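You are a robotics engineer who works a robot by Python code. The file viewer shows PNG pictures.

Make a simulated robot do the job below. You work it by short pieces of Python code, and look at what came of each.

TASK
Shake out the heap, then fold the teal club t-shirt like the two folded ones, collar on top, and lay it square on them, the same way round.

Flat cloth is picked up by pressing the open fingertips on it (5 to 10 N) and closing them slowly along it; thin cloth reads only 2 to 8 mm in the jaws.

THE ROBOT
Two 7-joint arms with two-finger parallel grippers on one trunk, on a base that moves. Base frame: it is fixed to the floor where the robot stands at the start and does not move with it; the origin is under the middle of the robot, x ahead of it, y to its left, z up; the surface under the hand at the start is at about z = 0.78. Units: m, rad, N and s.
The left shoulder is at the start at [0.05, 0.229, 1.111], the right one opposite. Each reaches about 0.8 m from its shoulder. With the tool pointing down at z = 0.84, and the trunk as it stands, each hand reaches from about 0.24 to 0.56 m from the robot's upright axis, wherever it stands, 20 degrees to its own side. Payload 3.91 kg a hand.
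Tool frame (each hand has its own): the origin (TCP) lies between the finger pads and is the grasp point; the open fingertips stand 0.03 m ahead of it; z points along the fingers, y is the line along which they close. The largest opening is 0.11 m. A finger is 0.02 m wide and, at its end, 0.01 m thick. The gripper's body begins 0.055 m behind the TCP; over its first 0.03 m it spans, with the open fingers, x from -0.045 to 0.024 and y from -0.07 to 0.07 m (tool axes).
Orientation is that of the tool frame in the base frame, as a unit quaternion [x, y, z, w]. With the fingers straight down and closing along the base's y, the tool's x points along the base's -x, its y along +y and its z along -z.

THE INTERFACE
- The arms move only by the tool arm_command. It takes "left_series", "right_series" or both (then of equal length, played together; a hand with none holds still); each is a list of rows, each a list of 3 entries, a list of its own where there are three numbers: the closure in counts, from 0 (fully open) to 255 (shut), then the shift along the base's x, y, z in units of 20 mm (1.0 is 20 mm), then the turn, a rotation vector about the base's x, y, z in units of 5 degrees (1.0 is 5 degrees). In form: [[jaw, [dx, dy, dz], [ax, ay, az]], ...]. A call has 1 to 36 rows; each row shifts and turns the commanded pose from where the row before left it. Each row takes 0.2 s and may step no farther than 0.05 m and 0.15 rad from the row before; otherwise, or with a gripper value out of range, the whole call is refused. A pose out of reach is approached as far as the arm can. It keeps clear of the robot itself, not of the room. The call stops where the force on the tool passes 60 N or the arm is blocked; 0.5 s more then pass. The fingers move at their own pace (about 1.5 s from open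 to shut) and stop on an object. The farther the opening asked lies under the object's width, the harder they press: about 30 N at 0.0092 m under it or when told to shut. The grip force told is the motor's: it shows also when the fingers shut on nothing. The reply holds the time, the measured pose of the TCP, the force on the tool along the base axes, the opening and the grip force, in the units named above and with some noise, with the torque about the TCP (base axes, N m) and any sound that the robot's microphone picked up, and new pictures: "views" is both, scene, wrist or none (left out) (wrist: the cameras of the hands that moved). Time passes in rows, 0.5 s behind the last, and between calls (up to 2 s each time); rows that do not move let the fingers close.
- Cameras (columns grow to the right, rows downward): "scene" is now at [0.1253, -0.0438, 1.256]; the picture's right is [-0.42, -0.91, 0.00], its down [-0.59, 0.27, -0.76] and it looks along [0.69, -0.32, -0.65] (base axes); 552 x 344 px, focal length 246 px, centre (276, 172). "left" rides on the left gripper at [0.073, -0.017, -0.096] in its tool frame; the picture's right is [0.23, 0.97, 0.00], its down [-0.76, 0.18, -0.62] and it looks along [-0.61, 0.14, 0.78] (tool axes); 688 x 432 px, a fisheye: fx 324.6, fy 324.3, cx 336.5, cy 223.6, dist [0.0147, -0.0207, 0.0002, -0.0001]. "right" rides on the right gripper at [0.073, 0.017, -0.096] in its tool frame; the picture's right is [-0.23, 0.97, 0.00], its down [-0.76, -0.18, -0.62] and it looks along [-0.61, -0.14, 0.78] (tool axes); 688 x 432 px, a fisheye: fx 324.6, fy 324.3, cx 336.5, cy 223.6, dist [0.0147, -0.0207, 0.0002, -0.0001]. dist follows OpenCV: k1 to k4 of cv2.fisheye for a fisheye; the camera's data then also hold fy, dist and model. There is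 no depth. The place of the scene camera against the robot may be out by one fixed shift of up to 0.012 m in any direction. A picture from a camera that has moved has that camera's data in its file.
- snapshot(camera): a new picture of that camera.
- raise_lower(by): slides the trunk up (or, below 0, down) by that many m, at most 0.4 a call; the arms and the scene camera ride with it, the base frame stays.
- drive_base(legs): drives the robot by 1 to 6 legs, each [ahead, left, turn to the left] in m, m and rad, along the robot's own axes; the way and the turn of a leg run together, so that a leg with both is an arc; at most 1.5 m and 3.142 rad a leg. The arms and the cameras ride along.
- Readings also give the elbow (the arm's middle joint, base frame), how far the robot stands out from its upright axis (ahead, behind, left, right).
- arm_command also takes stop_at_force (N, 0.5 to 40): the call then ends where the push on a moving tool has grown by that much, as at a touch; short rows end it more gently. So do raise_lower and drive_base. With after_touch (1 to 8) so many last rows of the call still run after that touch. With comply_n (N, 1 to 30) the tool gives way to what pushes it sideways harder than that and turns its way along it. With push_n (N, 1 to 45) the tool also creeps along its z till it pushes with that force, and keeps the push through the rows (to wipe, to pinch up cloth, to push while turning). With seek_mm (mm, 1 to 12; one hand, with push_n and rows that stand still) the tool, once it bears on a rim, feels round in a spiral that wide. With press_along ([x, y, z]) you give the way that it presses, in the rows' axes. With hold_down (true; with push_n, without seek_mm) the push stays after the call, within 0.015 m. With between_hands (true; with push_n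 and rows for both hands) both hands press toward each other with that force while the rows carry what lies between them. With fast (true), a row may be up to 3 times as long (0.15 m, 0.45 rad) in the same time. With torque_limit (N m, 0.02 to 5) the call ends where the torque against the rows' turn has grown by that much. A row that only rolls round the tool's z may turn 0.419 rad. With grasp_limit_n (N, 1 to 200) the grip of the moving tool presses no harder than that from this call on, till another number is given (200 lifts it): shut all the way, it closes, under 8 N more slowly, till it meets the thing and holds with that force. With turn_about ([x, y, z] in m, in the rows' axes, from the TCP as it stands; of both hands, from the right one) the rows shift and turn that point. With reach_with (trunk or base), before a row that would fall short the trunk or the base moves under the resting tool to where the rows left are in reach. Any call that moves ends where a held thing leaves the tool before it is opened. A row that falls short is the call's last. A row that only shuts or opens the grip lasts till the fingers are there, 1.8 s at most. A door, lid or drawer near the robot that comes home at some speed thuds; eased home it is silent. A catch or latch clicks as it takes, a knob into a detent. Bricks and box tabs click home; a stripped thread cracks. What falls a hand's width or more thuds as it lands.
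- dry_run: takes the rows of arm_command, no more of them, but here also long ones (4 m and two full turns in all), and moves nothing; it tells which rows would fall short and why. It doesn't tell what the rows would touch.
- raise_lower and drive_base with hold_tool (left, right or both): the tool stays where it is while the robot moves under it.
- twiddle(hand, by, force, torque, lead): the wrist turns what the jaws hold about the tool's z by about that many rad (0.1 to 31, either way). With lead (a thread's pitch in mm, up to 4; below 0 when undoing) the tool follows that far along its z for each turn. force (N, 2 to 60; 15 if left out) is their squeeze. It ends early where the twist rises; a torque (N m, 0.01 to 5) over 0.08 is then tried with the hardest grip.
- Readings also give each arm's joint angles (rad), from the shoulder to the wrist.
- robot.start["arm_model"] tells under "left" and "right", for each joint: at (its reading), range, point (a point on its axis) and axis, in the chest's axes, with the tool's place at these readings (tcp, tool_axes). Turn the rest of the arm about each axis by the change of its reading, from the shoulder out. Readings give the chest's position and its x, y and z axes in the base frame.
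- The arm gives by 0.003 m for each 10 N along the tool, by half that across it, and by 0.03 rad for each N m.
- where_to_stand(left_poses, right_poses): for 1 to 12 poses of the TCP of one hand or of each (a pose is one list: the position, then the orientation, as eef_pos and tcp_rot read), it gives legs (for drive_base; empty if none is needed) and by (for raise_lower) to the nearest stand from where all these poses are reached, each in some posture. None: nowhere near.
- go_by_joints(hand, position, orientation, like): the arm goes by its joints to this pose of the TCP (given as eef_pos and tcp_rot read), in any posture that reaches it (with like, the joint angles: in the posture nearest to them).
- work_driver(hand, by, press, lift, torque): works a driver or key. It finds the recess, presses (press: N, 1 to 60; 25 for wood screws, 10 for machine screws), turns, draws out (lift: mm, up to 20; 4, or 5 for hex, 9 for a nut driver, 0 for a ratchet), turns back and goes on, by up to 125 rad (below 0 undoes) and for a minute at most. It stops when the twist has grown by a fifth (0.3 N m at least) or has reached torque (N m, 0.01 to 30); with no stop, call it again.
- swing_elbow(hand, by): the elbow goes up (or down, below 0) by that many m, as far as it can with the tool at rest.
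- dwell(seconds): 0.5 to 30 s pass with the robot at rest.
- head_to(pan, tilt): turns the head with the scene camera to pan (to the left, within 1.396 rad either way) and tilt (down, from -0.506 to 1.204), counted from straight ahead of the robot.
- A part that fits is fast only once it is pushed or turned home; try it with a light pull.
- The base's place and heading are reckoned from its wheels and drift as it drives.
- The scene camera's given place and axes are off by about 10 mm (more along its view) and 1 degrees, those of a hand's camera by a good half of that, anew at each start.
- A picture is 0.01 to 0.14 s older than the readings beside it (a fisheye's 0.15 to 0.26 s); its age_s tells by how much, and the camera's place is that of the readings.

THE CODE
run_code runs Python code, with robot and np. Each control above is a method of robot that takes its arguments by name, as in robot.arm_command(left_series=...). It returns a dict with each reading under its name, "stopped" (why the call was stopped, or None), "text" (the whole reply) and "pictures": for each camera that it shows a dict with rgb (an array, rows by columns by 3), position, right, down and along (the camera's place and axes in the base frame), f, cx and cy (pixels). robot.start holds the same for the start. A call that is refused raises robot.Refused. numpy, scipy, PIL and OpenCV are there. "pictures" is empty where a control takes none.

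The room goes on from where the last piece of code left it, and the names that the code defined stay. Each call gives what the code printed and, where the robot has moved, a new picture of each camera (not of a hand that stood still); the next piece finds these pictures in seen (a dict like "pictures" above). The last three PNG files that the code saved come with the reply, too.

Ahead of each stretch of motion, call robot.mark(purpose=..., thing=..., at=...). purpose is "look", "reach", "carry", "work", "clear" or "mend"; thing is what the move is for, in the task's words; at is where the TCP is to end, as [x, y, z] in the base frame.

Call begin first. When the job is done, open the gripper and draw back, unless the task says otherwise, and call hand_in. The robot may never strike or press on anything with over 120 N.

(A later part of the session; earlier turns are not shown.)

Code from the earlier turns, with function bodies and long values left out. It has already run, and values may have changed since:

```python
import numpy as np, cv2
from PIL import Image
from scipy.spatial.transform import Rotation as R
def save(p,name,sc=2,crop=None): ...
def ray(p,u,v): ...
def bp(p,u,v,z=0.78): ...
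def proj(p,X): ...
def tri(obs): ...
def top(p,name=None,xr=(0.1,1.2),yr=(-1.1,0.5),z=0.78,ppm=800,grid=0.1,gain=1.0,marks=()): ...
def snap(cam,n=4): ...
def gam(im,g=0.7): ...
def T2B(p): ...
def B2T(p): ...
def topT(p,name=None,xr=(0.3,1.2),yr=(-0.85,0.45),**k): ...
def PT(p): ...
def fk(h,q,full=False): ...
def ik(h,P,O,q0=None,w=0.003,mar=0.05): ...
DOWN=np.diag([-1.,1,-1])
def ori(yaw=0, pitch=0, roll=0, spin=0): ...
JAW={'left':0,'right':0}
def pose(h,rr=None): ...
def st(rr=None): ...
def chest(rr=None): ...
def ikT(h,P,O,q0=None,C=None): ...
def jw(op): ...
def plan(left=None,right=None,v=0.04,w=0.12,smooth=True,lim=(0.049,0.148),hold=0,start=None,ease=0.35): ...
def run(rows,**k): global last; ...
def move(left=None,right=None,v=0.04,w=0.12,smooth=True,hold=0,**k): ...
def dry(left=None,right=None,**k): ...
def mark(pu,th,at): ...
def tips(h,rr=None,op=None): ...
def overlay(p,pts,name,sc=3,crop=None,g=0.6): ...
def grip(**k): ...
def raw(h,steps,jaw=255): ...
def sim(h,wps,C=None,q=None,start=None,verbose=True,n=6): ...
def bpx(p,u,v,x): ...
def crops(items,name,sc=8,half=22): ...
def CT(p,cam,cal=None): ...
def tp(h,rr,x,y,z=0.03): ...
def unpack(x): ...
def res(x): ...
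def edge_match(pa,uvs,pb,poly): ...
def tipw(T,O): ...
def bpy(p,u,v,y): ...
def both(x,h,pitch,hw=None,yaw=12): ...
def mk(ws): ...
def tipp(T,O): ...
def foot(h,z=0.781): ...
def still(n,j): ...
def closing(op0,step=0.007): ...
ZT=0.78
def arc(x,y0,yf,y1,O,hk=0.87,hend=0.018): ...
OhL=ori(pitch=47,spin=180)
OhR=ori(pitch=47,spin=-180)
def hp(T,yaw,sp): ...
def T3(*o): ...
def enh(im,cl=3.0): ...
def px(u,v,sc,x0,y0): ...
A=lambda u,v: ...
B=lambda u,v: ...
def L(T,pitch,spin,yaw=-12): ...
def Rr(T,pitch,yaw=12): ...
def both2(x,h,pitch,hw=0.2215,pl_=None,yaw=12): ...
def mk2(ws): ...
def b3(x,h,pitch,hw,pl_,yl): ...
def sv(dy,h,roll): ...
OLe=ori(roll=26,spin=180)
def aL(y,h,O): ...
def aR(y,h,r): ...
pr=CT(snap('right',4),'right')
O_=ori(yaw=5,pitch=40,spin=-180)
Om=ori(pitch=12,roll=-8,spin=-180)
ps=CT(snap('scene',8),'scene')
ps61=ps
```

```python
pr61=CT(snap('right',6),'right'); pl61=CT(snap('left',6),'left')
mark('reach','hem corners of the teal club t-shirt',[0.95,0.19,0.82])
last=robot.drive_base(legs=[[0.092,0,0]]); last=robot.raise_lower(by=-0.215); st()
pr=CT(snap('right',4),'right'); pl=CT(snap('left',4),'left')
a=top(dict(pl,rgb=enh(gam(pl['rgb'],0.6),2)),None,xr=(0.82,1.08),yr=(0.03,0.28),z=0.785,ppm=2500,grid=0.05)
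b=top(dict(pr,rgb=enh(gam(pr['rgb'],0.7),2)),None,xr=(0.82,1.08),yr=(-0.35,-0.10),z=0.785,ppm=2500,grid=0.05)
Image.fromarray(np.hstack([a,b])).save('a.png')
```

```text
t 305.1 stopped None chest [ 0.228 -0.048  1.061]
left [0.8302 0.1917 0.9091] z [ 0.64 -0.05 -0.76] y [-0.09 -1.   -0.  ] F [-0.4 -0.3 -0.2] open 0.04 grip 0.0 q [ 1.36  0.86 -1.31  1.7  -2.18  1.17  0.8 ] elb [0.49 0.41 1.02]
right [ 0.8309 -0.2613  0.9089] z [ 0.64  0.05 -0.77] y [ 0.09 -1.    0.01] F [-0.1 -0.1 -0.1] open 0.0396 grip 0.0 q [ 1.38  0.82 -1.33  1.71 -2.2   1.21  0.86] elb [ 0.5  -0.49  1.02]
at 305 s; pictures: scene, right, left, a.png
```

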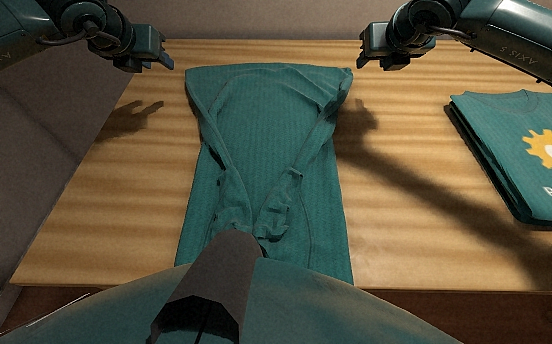

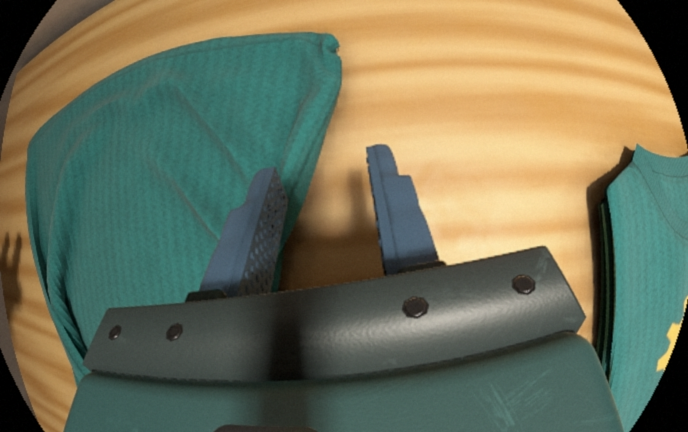

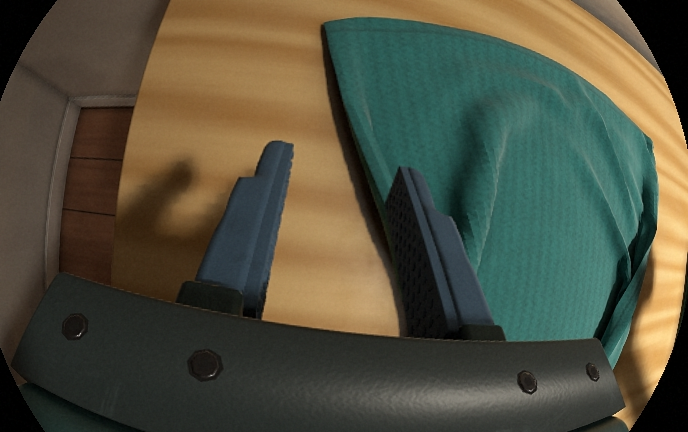

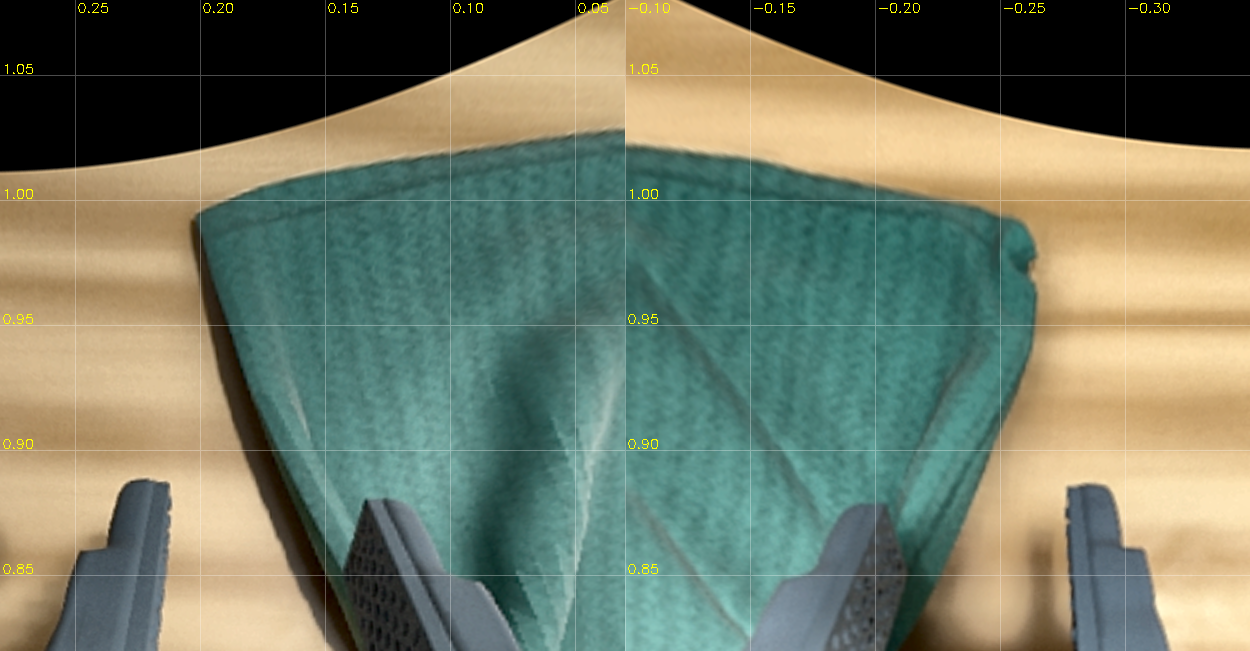

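```python
TL=[0.975,0.184]; TR=[0.973,-0.253]
wl=[hp([TL[0]-0.02,TL[1]+0.003,0.04],0,180)+(jw(0.042),),hp([*TL,0.004],0,180)]
wr=[hp([TR[0]-0.02,TR[1]-0.003,0.04],0,-180)+(jw(0.042),),hp([*TR,0.004],0,-180)]
mark('reach','hem corners of the teal club t-shirt',wl[-1][0])
move(left=wl,right=wr,v=0.028)
run({'left_series':still(4,JAW['left']),'right_series':still(4,JAW['right'])},push_n=6,press_along=[0,0,-1]); st()
pl=CT(snap('left',3),'left'); pr=CT(snap('right',3),'right')
Image.fromarray(np.hstack([gam(pl['rgb'],0.6),gam(pr['rgb'],0.7)])).save('a.png')
```

```text
t 308.7 stopped None chest [ 0.227 -0.048  1.061]
left [0.9517 0.1833 0.8065] z [ 0.74 -0.   -0.68] y [ 0.   -1.    0.01] F [-1.   0.9  4.9] open 0.0429 grip 0.0 q [ 1.23  0.49 -1.34  1.03 -2.4   0.79  0.76] elb [0.54 0.31 0.97]
right [ 0.9501 -0.2524  0.806 ] z [ 0.74  0.   -0.68] y [-0. -1. -0.] F [-0.2 -0.5  5.2] open 0.0427 grip 0.2 q [ 1.24  0.47 -1.37  1.06 -2.43  0.82  0.84] elb [ 0.55 -0.4   0.97]
at 309 s; pictures: scene, right, left, a.png
```

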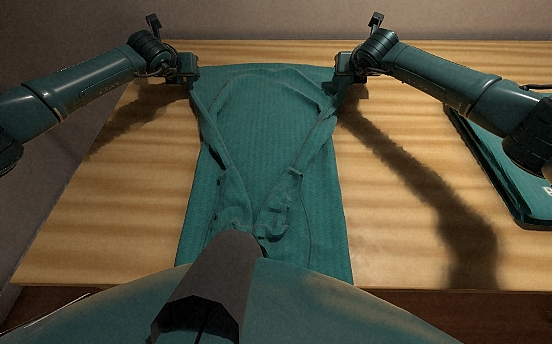

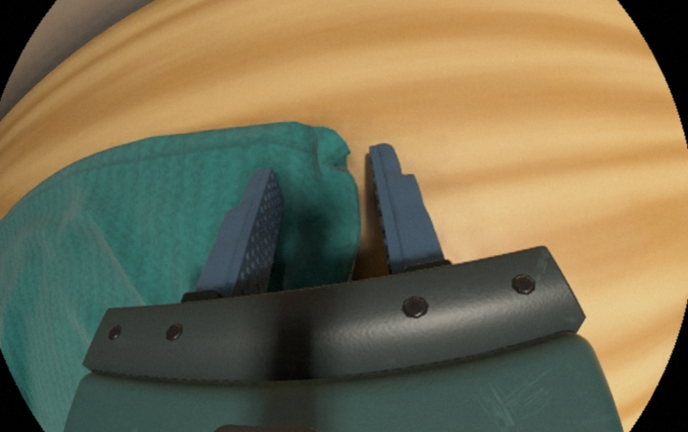

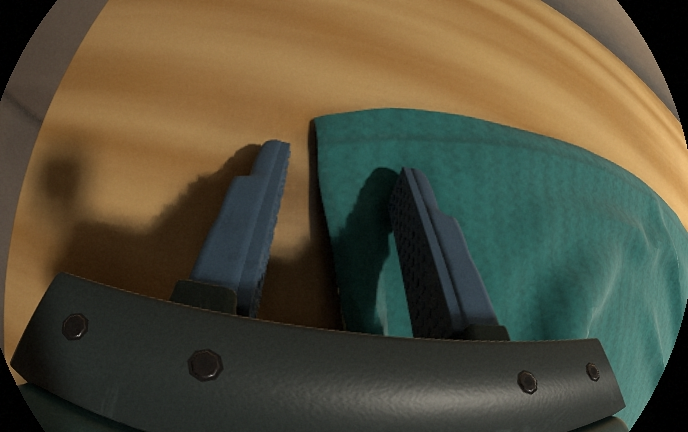

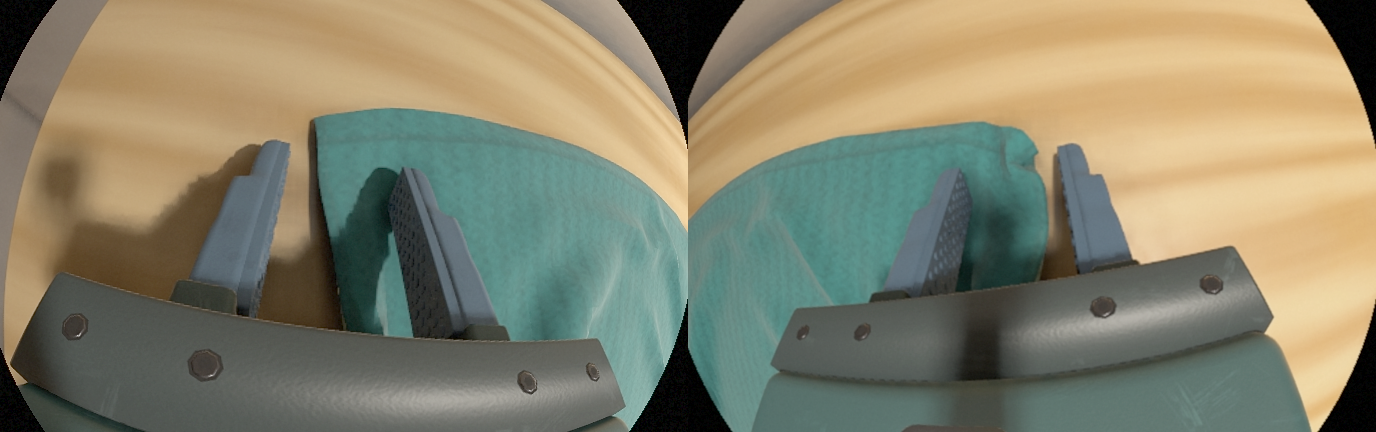

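```python
mark('work','teal club t-shirt (fold sides in at the hem)',hp([1.0,0.03,0.02],0,180)[0])
run({'left_series':[[jw(0.02),[0,0,0],[0,0,0]],[255,[0,0,0],[0,0,0]]],'right_series':[[jw(0.02),[0,0,0],[0,0,0]],[255,[0,0,0],[0,0,0]]]}); st()
wl=[hp([0.988,0.172,0.03],0,180)]; wr=[hp([0.986,-0.242,0.03],0,-180)]
move(left=wl,right=wr,v=0.02); st()
pl=CT(snap('left',3),'left'); pr=CT(snap('right',3),'right')
Image.fromarray(np.hstack([gam(pl['rgb'],0.6),gam(pr['rgb'],0.7)])).save('a.png')
sim('left',[hp([1.005,0.11,0.075],-6,180),hp([1.012,0.045,0.02],-10,180)]); sim('right',[hp([1.005,-0.18,0.075],6,-180),hp([1.012,-0.115,0.02],10,-180)]);
```

```text
t 314.5 stopped None chest [ 0.227 -0.048  1.06 ]
left [0.9518 0.182  0.8067] z [ 0.74 -0.   -0.68] y [ 0. -1.  0.] F [-0.8 -0.9  4.7] open 0.0026 grip 11.3 q [ 1.23  0.49 -1.34  1.03 -2.4   0.79  0.76] elb [0.54 0.31 0.97]
right [ 0.9497 -0.2514  0.8062] z [ 0.74  0.   -0.68] y [ 0. -1. -0.] F [0.1 1.1 5.1] open 0.0037 grip 10.0 q [ 1.24  0.47 -1.37  1.06 -2.43  0.82  0.84] elb [ 0.55 -0.4   0.97]
t 315.5 stopped None chest [ 0.228 -0.048  1.061]
left [0.9659 0.1742 0.8333] z [ 0.72  0.   -0.69] y [ 0. -1. -0.] F [-0.7 -0.3 -0.1] open 0.0026 grip 11.3 q [ 1.29  0.44 -1.32  0.96 -2.33  0.83  0.69] elb [0.55 0.3  0.98]
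right [ 0.9644 -0.2434  0.8337] z [ 0.72 -0.   -0.69] y [ 0. -1.  0.] F [-0.3  0.3 -0.3] open 0.0035 grip 9.8 q [ 1.3   0.42 -1.35  0.98 -2.36  0.86  0.76] elb [ 0.56 -0.38  0.99]
left [0.98 0.11 0.88] [ 1.38  0.3  -1.3   0.84 -2.24  0.86  0.54] err 0.0 0.0
left [0.99 0.05 0.83] [ 1.32  0.09 -1.32  0.58 -2.23  0.72  0.46] err 0.0 0.0
right [ 0.98 -0.18  0.88] [ 1.39  0.27 -1.32  0.84 -2.26  0.88  0.6 ] err 0.0 0.0
right [ 0.99 -0.12  0.83] [ 1.33  0.04 -1.34  0.54 -2.24  0.72  0.5 ] err 0.0 0.0
at 316 s; pictures: scene, right, left, a.png
```

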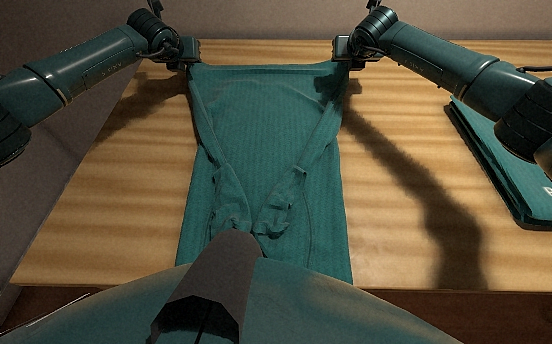

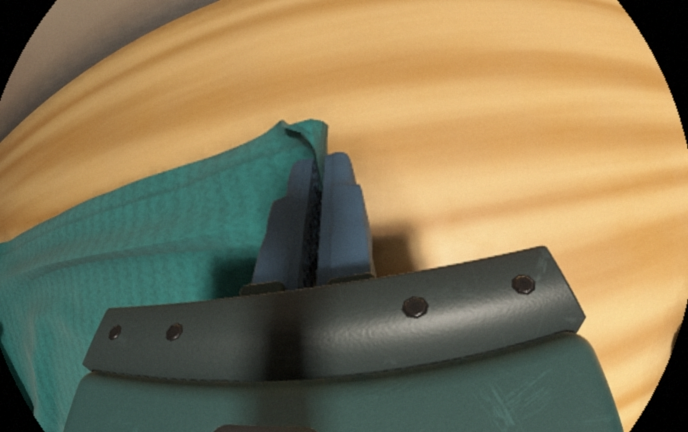

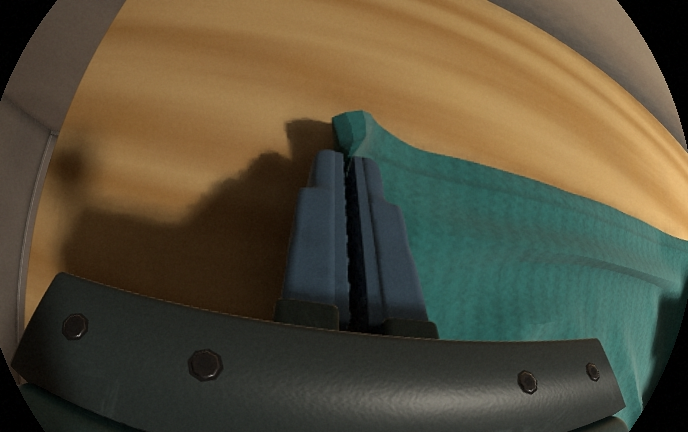

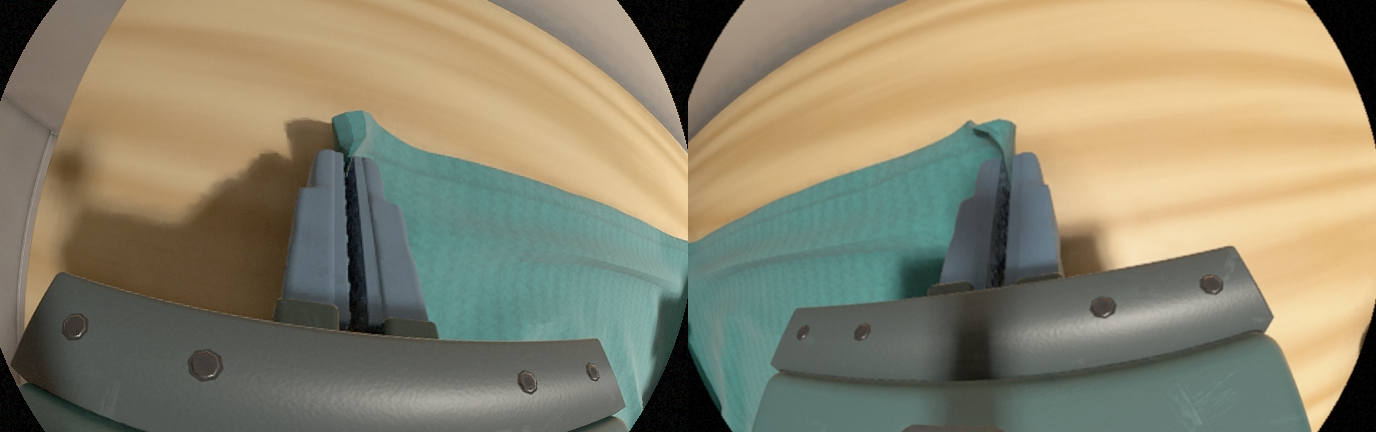

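```python
def hq(T,yaw,roll,sp):
    O=ori(yaw=yaw,pitch=47,roll=roll,spin=sp); return (tipp([T[0],T[1],ZT+0.007+T[2]],O),O)
wl=[hq([1.0,0.145,0.058],-3,0,180),hq([1.008,0.105,0.07],-8,5,180),hq([1.011,0.066,0.052],-12,12,180),hq([1.012,0.048,0.02],-14,16,180)]
sim('left',wl); dry(left=wl,v=0.025)
move(left=wl,v=0.025,hold=1); st()
pl=CT(snap('left',3),'left'); ps=CT(snap('scene',4),'scene')
top(dict(pl,rgb=gam(pl['rgb'],0.6)),'a.png',xr=(0.85,1.1),yr=(-0.1,0.2),z=0.79,ppm=2500,grid=0.05)
```

```text
left [0.98 0.15 0.87] [ 1.34  0.37 -1.31  0.9  -2.27  0.85  0.6 ] err 0.0 0.0
left [0.99 0.11 0.88] [ 1.39  0.27 -1.34  0.81 -2.27  0.86  0.5 ] err 0.0 0.0
left [0.99 0.07 0.86] [ 1.38  0.14 -1.4   0.71 -2.34  0.83  0.47] err 0.0 0.0
left [0.99 0.05 0.83] [ 1.34  0.06 -1.44  0.6  -2.39  0.76  0.46] err 0.0 0.0
7 rows
every row is in reach
t 317.4 stopped None chest [ 0.228 -0.048  1.061]
left [0.9897 0.0476 0.8267] z [ 0.76  0.   -0.65] y [-0.24 -0.93 -0.28] F [-0.6 -0.2  0.1] open 0.0026 grip 10.6 q [ 1.34  0.06 -1.44  0.6  -2.4   0.76  0.46] elb [0.58 0.18 0.99]
right [ 0.9644 -0.2431  0.8339] z [ 0.73 -0.   -0.69] y [ 0. -1.  0.] F [-0.3  0.1 -0.2] open 0.0035 grip 9.7 q [ 1.3   0.42 -1.35  0.98 -2.37  0.86  0.76] elb [ 0.56 -0.38  0.99]
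at 317 s; pictures: scene, left, a.png
```

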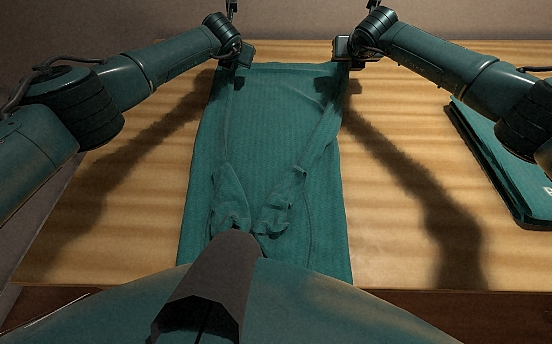

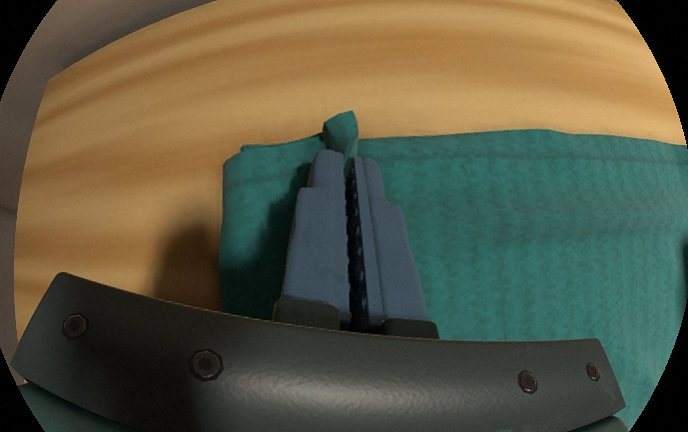

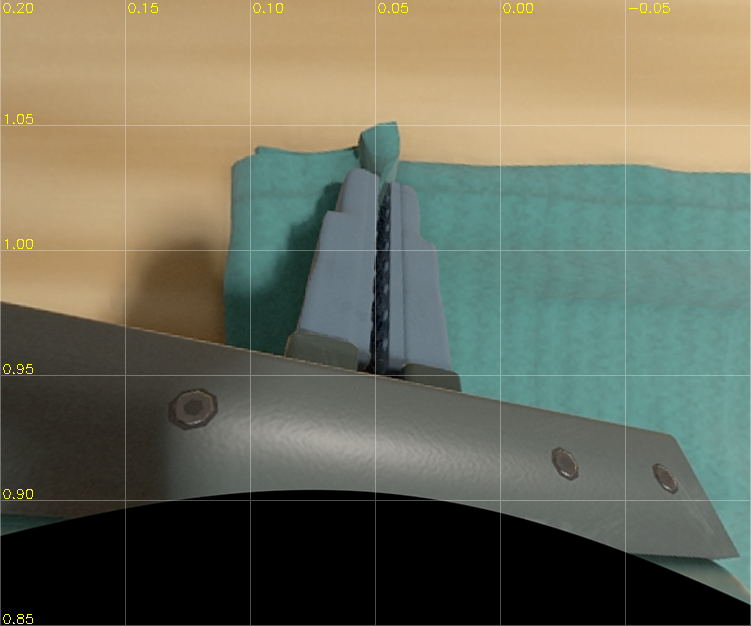

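```python
move(left=[hq([1.012,0.034,0.016],-14,16,180)],v=0.02)
mark('clear','teal club t-shirt',[0.95,0.12,0.88])
grip(left=jw(0.022))
move(left=[hq([1.0,0.02,0.05],-14,16,180),hq([0.975,0.09,0.085],-8,5,180)+(jw(0.045),),hq([0.965,0.15,0.085],-3,0,180)],v=0.03)
wr=[hq([0.998,-0.215,0.058],3,0,-180),hq([1.006,-0.175,0.07],8,-5,-180),hq([1.009,-0.132,0.052],12,-12,-180),hq([1.010,-0.108,0.018],14,-16,-180)]
mark('work','teal club t-shirt (fold sides in at the hem)',wr[-1][0])
move(right=wr,v=0.025,hold=1); st()
pl=CT(snap('left',3),'left'); pr=CT(snap('right',3),'right'); ps=CT(snap('scene',6),'scene')
a=top(dict(pl,rgb=gam(pl['rgb'],0.6)),None,xr=(0.85,1.1),yr=(-0.1,0.2),z=0.79,ppm=2300,grid=0.05)
b=top(dict(pr,rgb=gam(pr['rgb'],0.6)),None,xr=(0.85,1.1),yr=(-0.25,0.05),z=0.79,ppm=2300,grid=0.05)
Image.fromarray(np.hstack([a,b])).save('a.png')
top(dict(ps,rgb=enh(gam(ps['rgb'],0.7),1.5)),'t.png',xr=(0.35,1.1),yr=(-0.38,0.3),z=0.79,ppm=1400,grid=0.05)
```

```text
t 322.7 stopped None chest [ 0.228 -0.048  1.061]
left [0.9435 0.1508 0.893 ] z [ 0.73 -0.04 -0.68] y [-0.05 -1.    0.  ] F [-0.6 -0.3 -0.1] open 0.0447 grip 0.0 q [ 1.35  0.51 -1.3   1.18 -2.31  0.97  0.72] elb [0.55 0.32 1.  ]
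right [ 0.987  -0.1072  0.8248] z [ 0.76 -0.01 -0.65] y [ 0.23 -0.93  0.28] F [-0.2 -0.1 -0.1] open 0.0035 grip 10.1 q [ 1.35 -0.02 -1.46  0.53 -2.41  0.76  0.5 ] elb [ 0.58 -0.25  0.99]
at 323 s; pictures: scene, right, left, a.png, t.png
```

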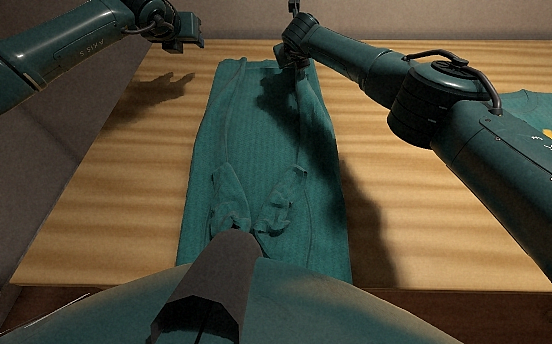

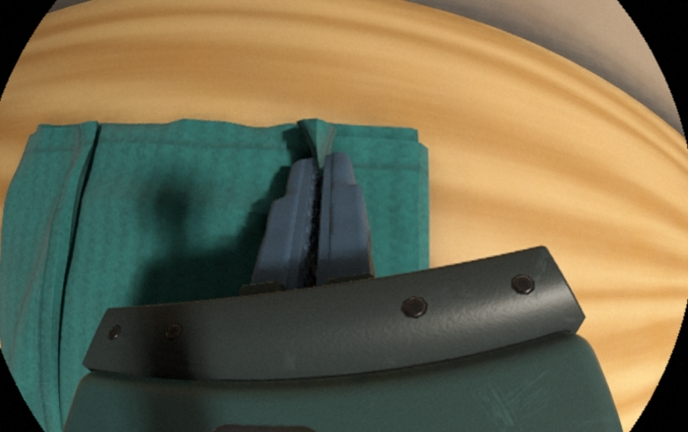

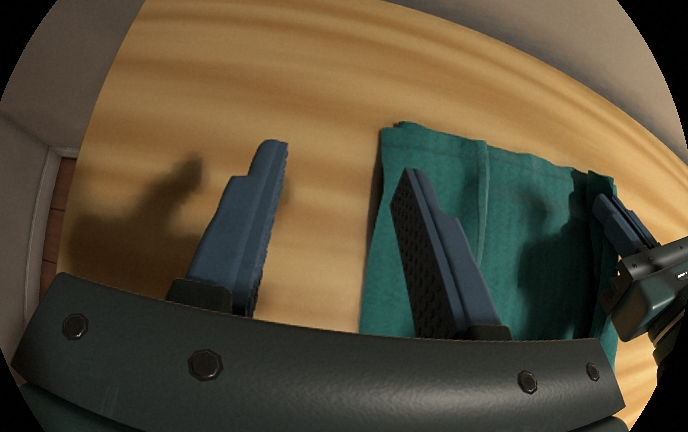

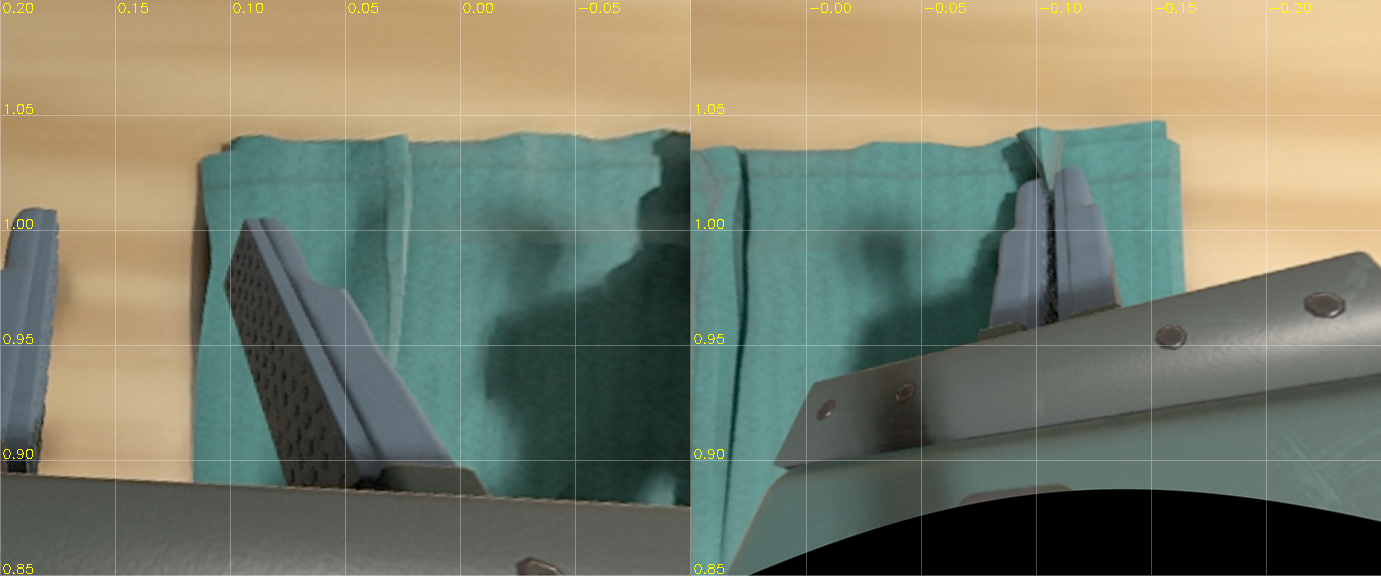

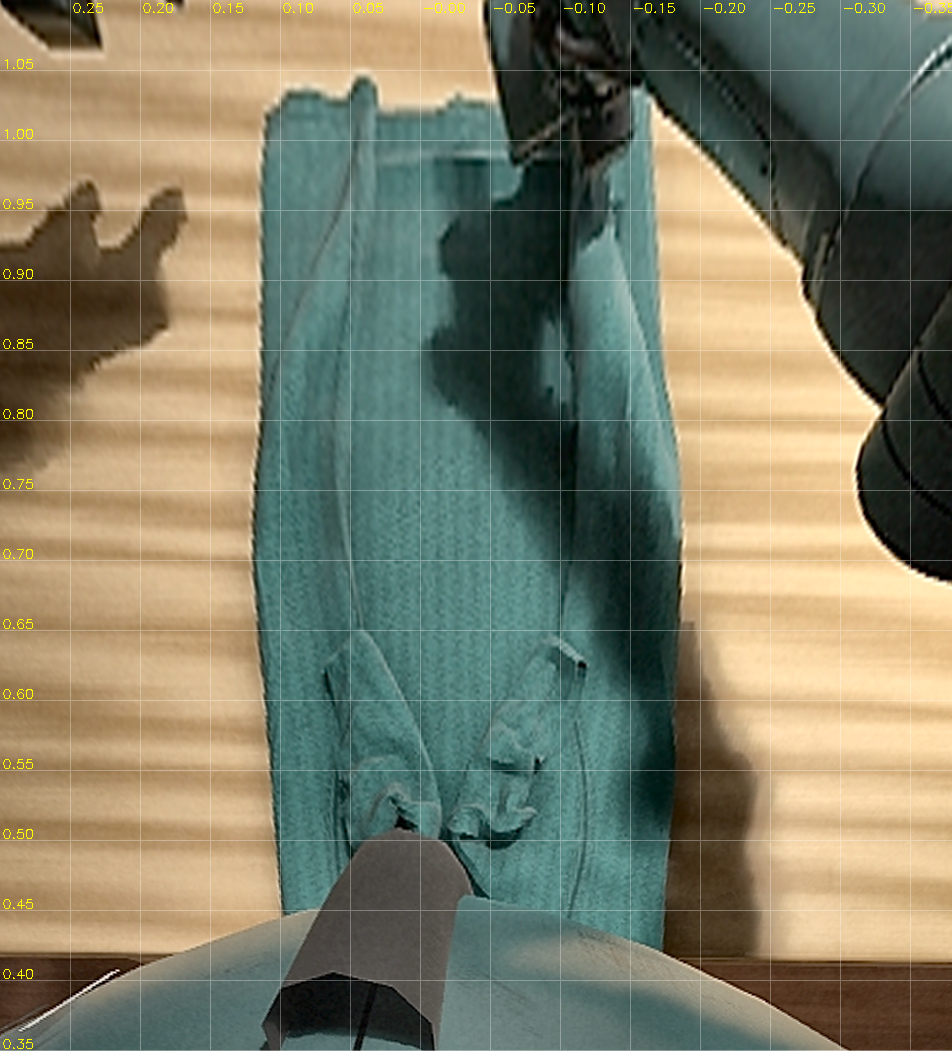

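```python
a=top(dict(pr61,rgb=enh(gam(pr61['rgb'],0.7),1.5)),None,xr=(0.47,0.92),yr=(-0.80,-0.42),z=0.806,ppm=1800,grid=0.05)
b=top(dict(ps61,rgb=enh(gam(ps61['rgb'],0.7),1.5)),None,xr=(0.47,0.92),yr=(-0.80,-0.42),z=0.806,ppm=1800,grid=0.05)
Image.fromarray(np.hstack([a,b])).save('a.png')
save(gam(pr['rgb'],0.7),'b.png',2)
```

```text
at 323 s; pictures: a.png, b.png
```

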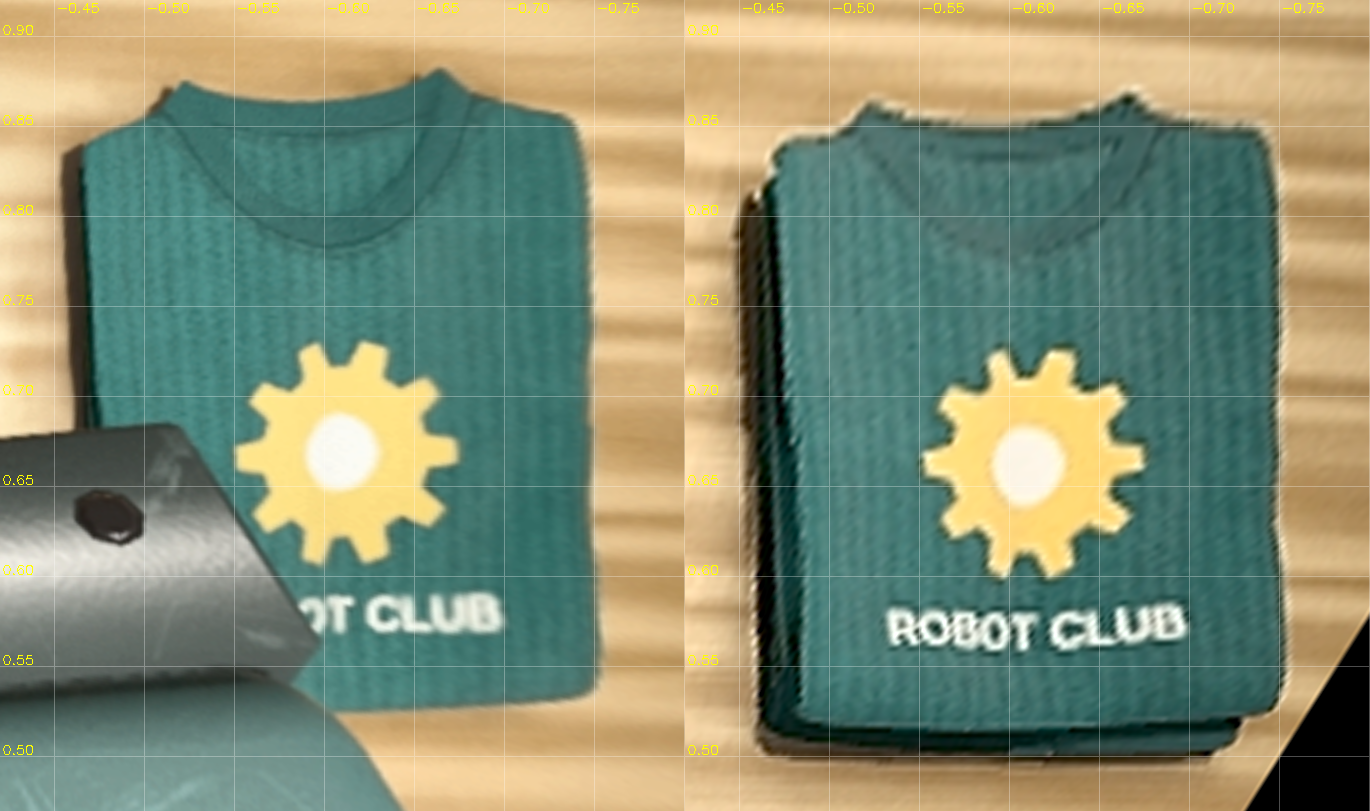

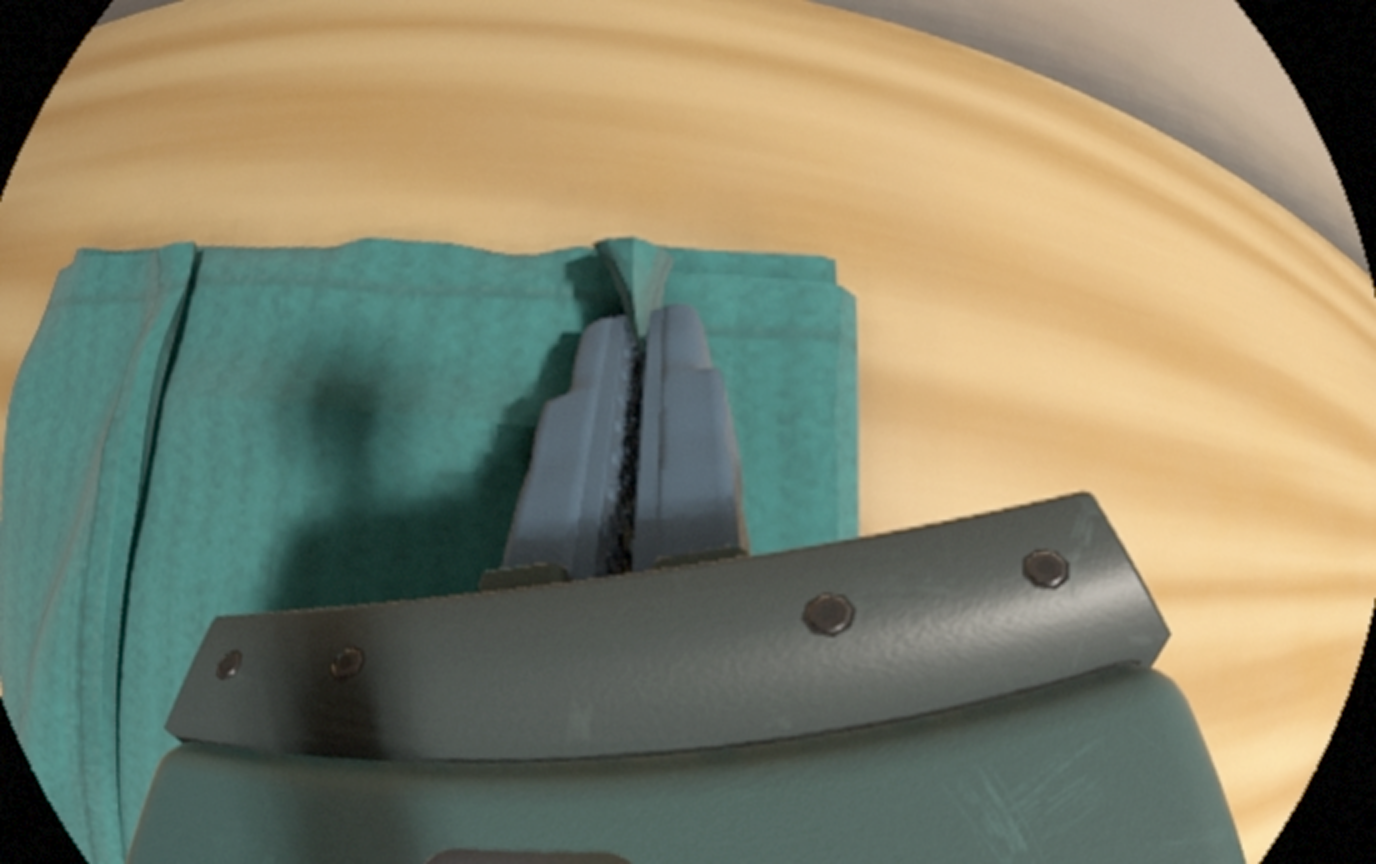

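```python
mark('clear','teal club t-shirt',[0.96,-0.16,0.88])
grip(right=jw(0.022))
OsL=ori(pitch=20,spin=180); OsR=ori(pitch=20,spin=-180)
def sL(y,z,x=0.72): return (tipp([x,y,z+0.0034],OsL),OsL)
def sR(y,z,x=0.72): return (tipp([x,y,z+0.0034],OsR),OsR)
OmL=ori(pitch=38,spin=180); OmR=ori(pitch=38,spin=-180)
wl=[(None,None),(tipp([0.87,0.125,0.875],OmL),OmL,jw(0.004)),sL(0.098,0.825)]
wr=[hq([0.998,-0.096,0.05],14,-16,-180),(tipp([0.87,-0.16,0.875],OmR),OmR,jw(0.004)),sR(-0.166,0.825)]
mark('reach','teal club t-shirt (smooth the side folds)',sL(0.098,0.7855)[0])
move(left=wl,right=wr,v=0.035,hold=1); st()
pl=CT(snap('left',3),'left'); pr=CT(snap('right',3),'right'); ps=CT(snap('scene',6),'scene')
a=top(dict(pl,rgb=gam(pl['rgb'],0.6)),None,xr=(0.55,0.85),yr=(-0.08,0.18),z=0.792,ppm=2500,grid=0.05)
b=top(dict(pr,rgb=gam(pr['rgb'],0.6)),None,xr=(0.55,0.85),yr=(-0.25,0.01),z=0.792,ppm=2500,grid=0.05)
Image.fromarray(np.hstack([a,b])).save('a.png')
```

```text
t 325.9 stopped None chest [ 0.228 -0.048  1.06 ]
left [0.7093 0.0982 0.8559] z [ 0.35  0.   -0.94] y [ 0.01 -1.   -0.  ] F [-0.1 -0.  -0.2] open 0.0033 grip 0.1 q [ 1.3   0.7  -1.32  1.94 -2.07  1.58  1.18] elb [0.52 0.37 1.  ]
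right [ 0.7093 -0.1667  0.8567] z [ 0.34  0.   -0.94] y [ 0. -1.  0.] F [0.2 0.1 0. ] open 0.0033 grip 0.1 q [ 1.3   0.64 -1.33  1.92 -2.08  1.6   1.22] elb [ 0.53 -0.44  0.99]
at 326 s; pictures: scene, right, left, a.png
```

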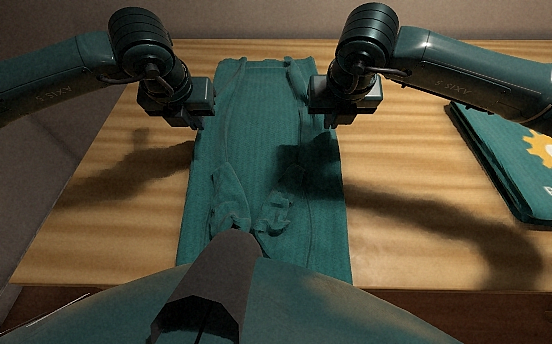

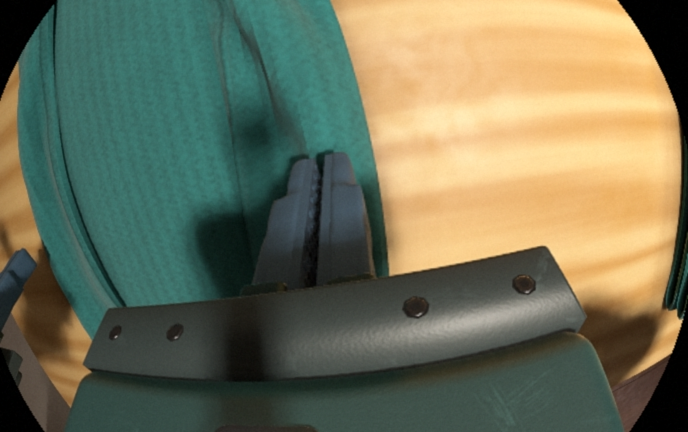

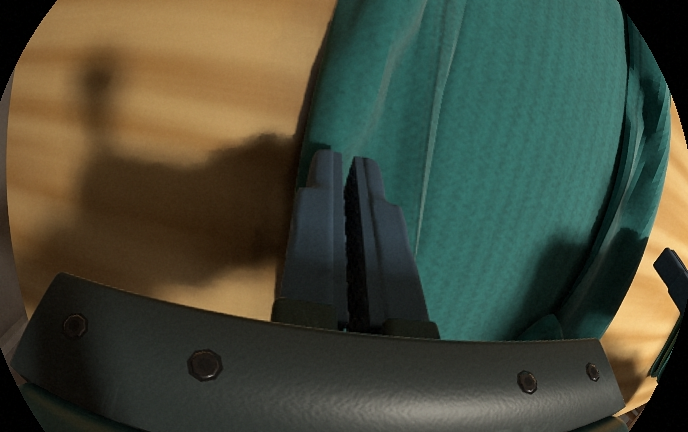

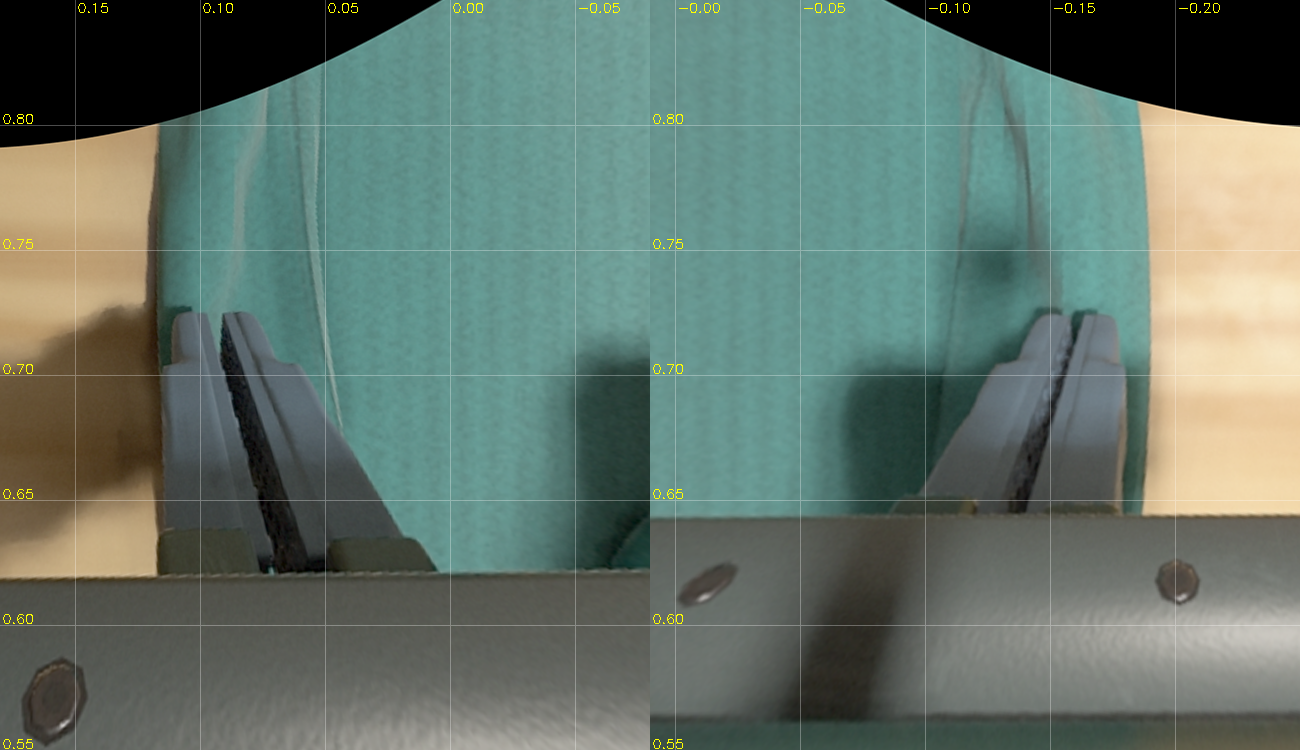

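```python
mark('work','teal club t-shirt (smooth the side folds)',sL(0.06,0.786)[0])
move(left=[sL(0.094,0.792),sL(0.088,0.786),sL(0.060,0.786)],right=[sR(-0.164,0.792),sR(-0.158,0.786),sR(-0.130,0.786)],v=0.01,hold=2); st()
pl=CT(snap('left',3),'left'); pr=CT(snap('right',3),'right')
a=top(dict(pl,rgb=gam(pl['rgb'],0.6)),None,xr=(0.55,0.85),yr=(-0.08,0.18),z=0.79,ppm=2500,grid=0.05)
b=top(dict(pr,rgb=gam(pr['rgb'],0.6)),None,xr=(0.55,0.85),yr=(-0.25,0.01),z=0.79,ppm=2500,grid=0.05)
Image.fromarray(np.hstack([a,b])).save('a.png')
```

```text
t 327.8 stopped None chest [ 0.228 -0.048  1.06 ]
left [0.71   0.0591 0.8172] z [ 0.34  0.   -0.94] y [-0. -1. -0.] F [-0.4  0.2 -0.1] open 0.0033 grip 0.1 q [ 1.24  0.58 -1.38  1.88 -2.17  1.55  1.23] elb [0.53 0.34 0.98]
right [ 0.7103 -0.1294  0.8176] z [ 0.34  0.   -0.94] y [ 0. -1. -0.] F [-0.  -0.3  0.2] open 0.0033 grip 0.1 q [ 1.24  0.52 -1.38  1.85 -2.17  1.57  1.28] elb [ 0.55 -0.41  0.97]
at 328 s; pictures: scene, right, left, a.png
```

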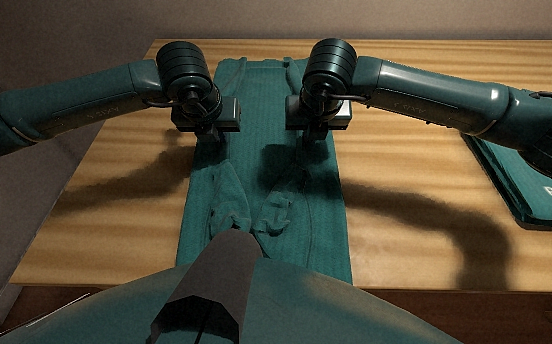

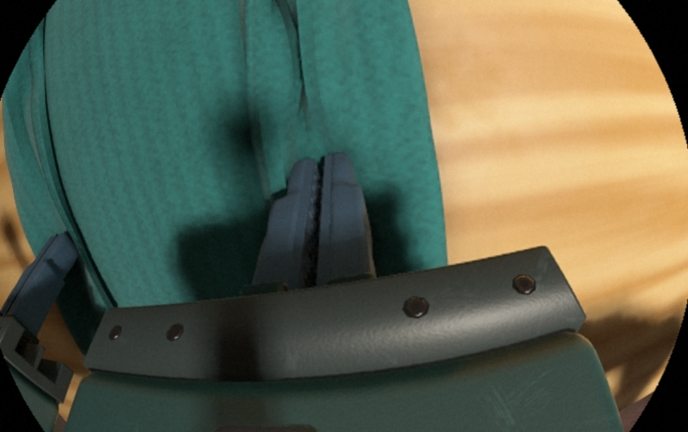

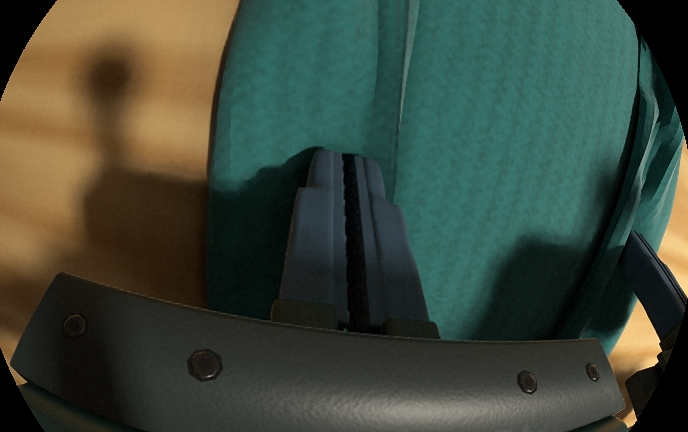

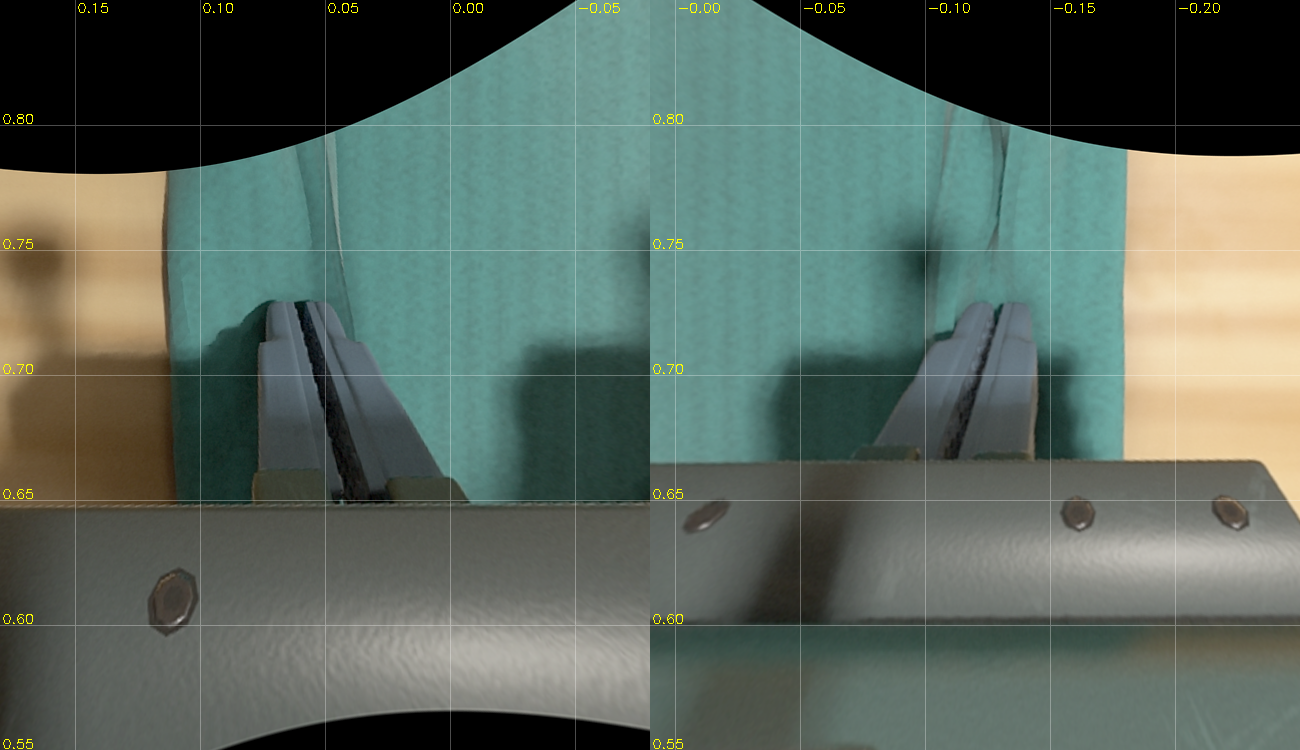

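```python
move(left=[sL(0.057,0.7838),sL(0.037,0.7838)],right=[sR(-0.128,0.7845),sR(-0.113,0.7845)],v=0.01,hold=2); st()
pl=CT(snap('left',3),'left'); pr=CT(snap('right',3),'right')
a=top(dict(pl,rgb=gam(pl['rgb'],0.6)),None,xr=(0.55,0.85),yr=(-0.08,0.18),z=0.79,ppm=2500,grid=0.05)
b=top(dict(pr,rgb=gam(pr['rgb'],0.6)),None,xr=(0.55,0.85),yr=(-0.25,0.01),z=0.79,ppm=2500,grid=0.05)
Image.fromarray(np.hstack([a,b])).save('a.png')
```

```text
t 329.0 stopped None chest [ 0.228 -0.048  1.06 ]
left [0.7095 0.0375 0.8159] z [ 0.33 -0.   -0.94] y [-0. -1.  0.] F [0.  0.3 0. ] open 0.0033 grip 0.0 q [ 1.24  0.52 -1.38  1.84 -2.17  1.56  1.26] elb [0.54 0.32 0.97]
right [ 0.7098 -0.1131  0.8164] z [ 0.34 -0.   -0.94] y [-0.01 -1.   -0.  ] F [ 0.1 -0.2 -0.1] open 0.0033 grip 0.0 q [ 1.24  0.47 -1.39  1.82 -2.19  1.58  1.31] elb [ 0.55 -0.4   0.97]
at 329 s; pictures: scene, right, left, a.png
```

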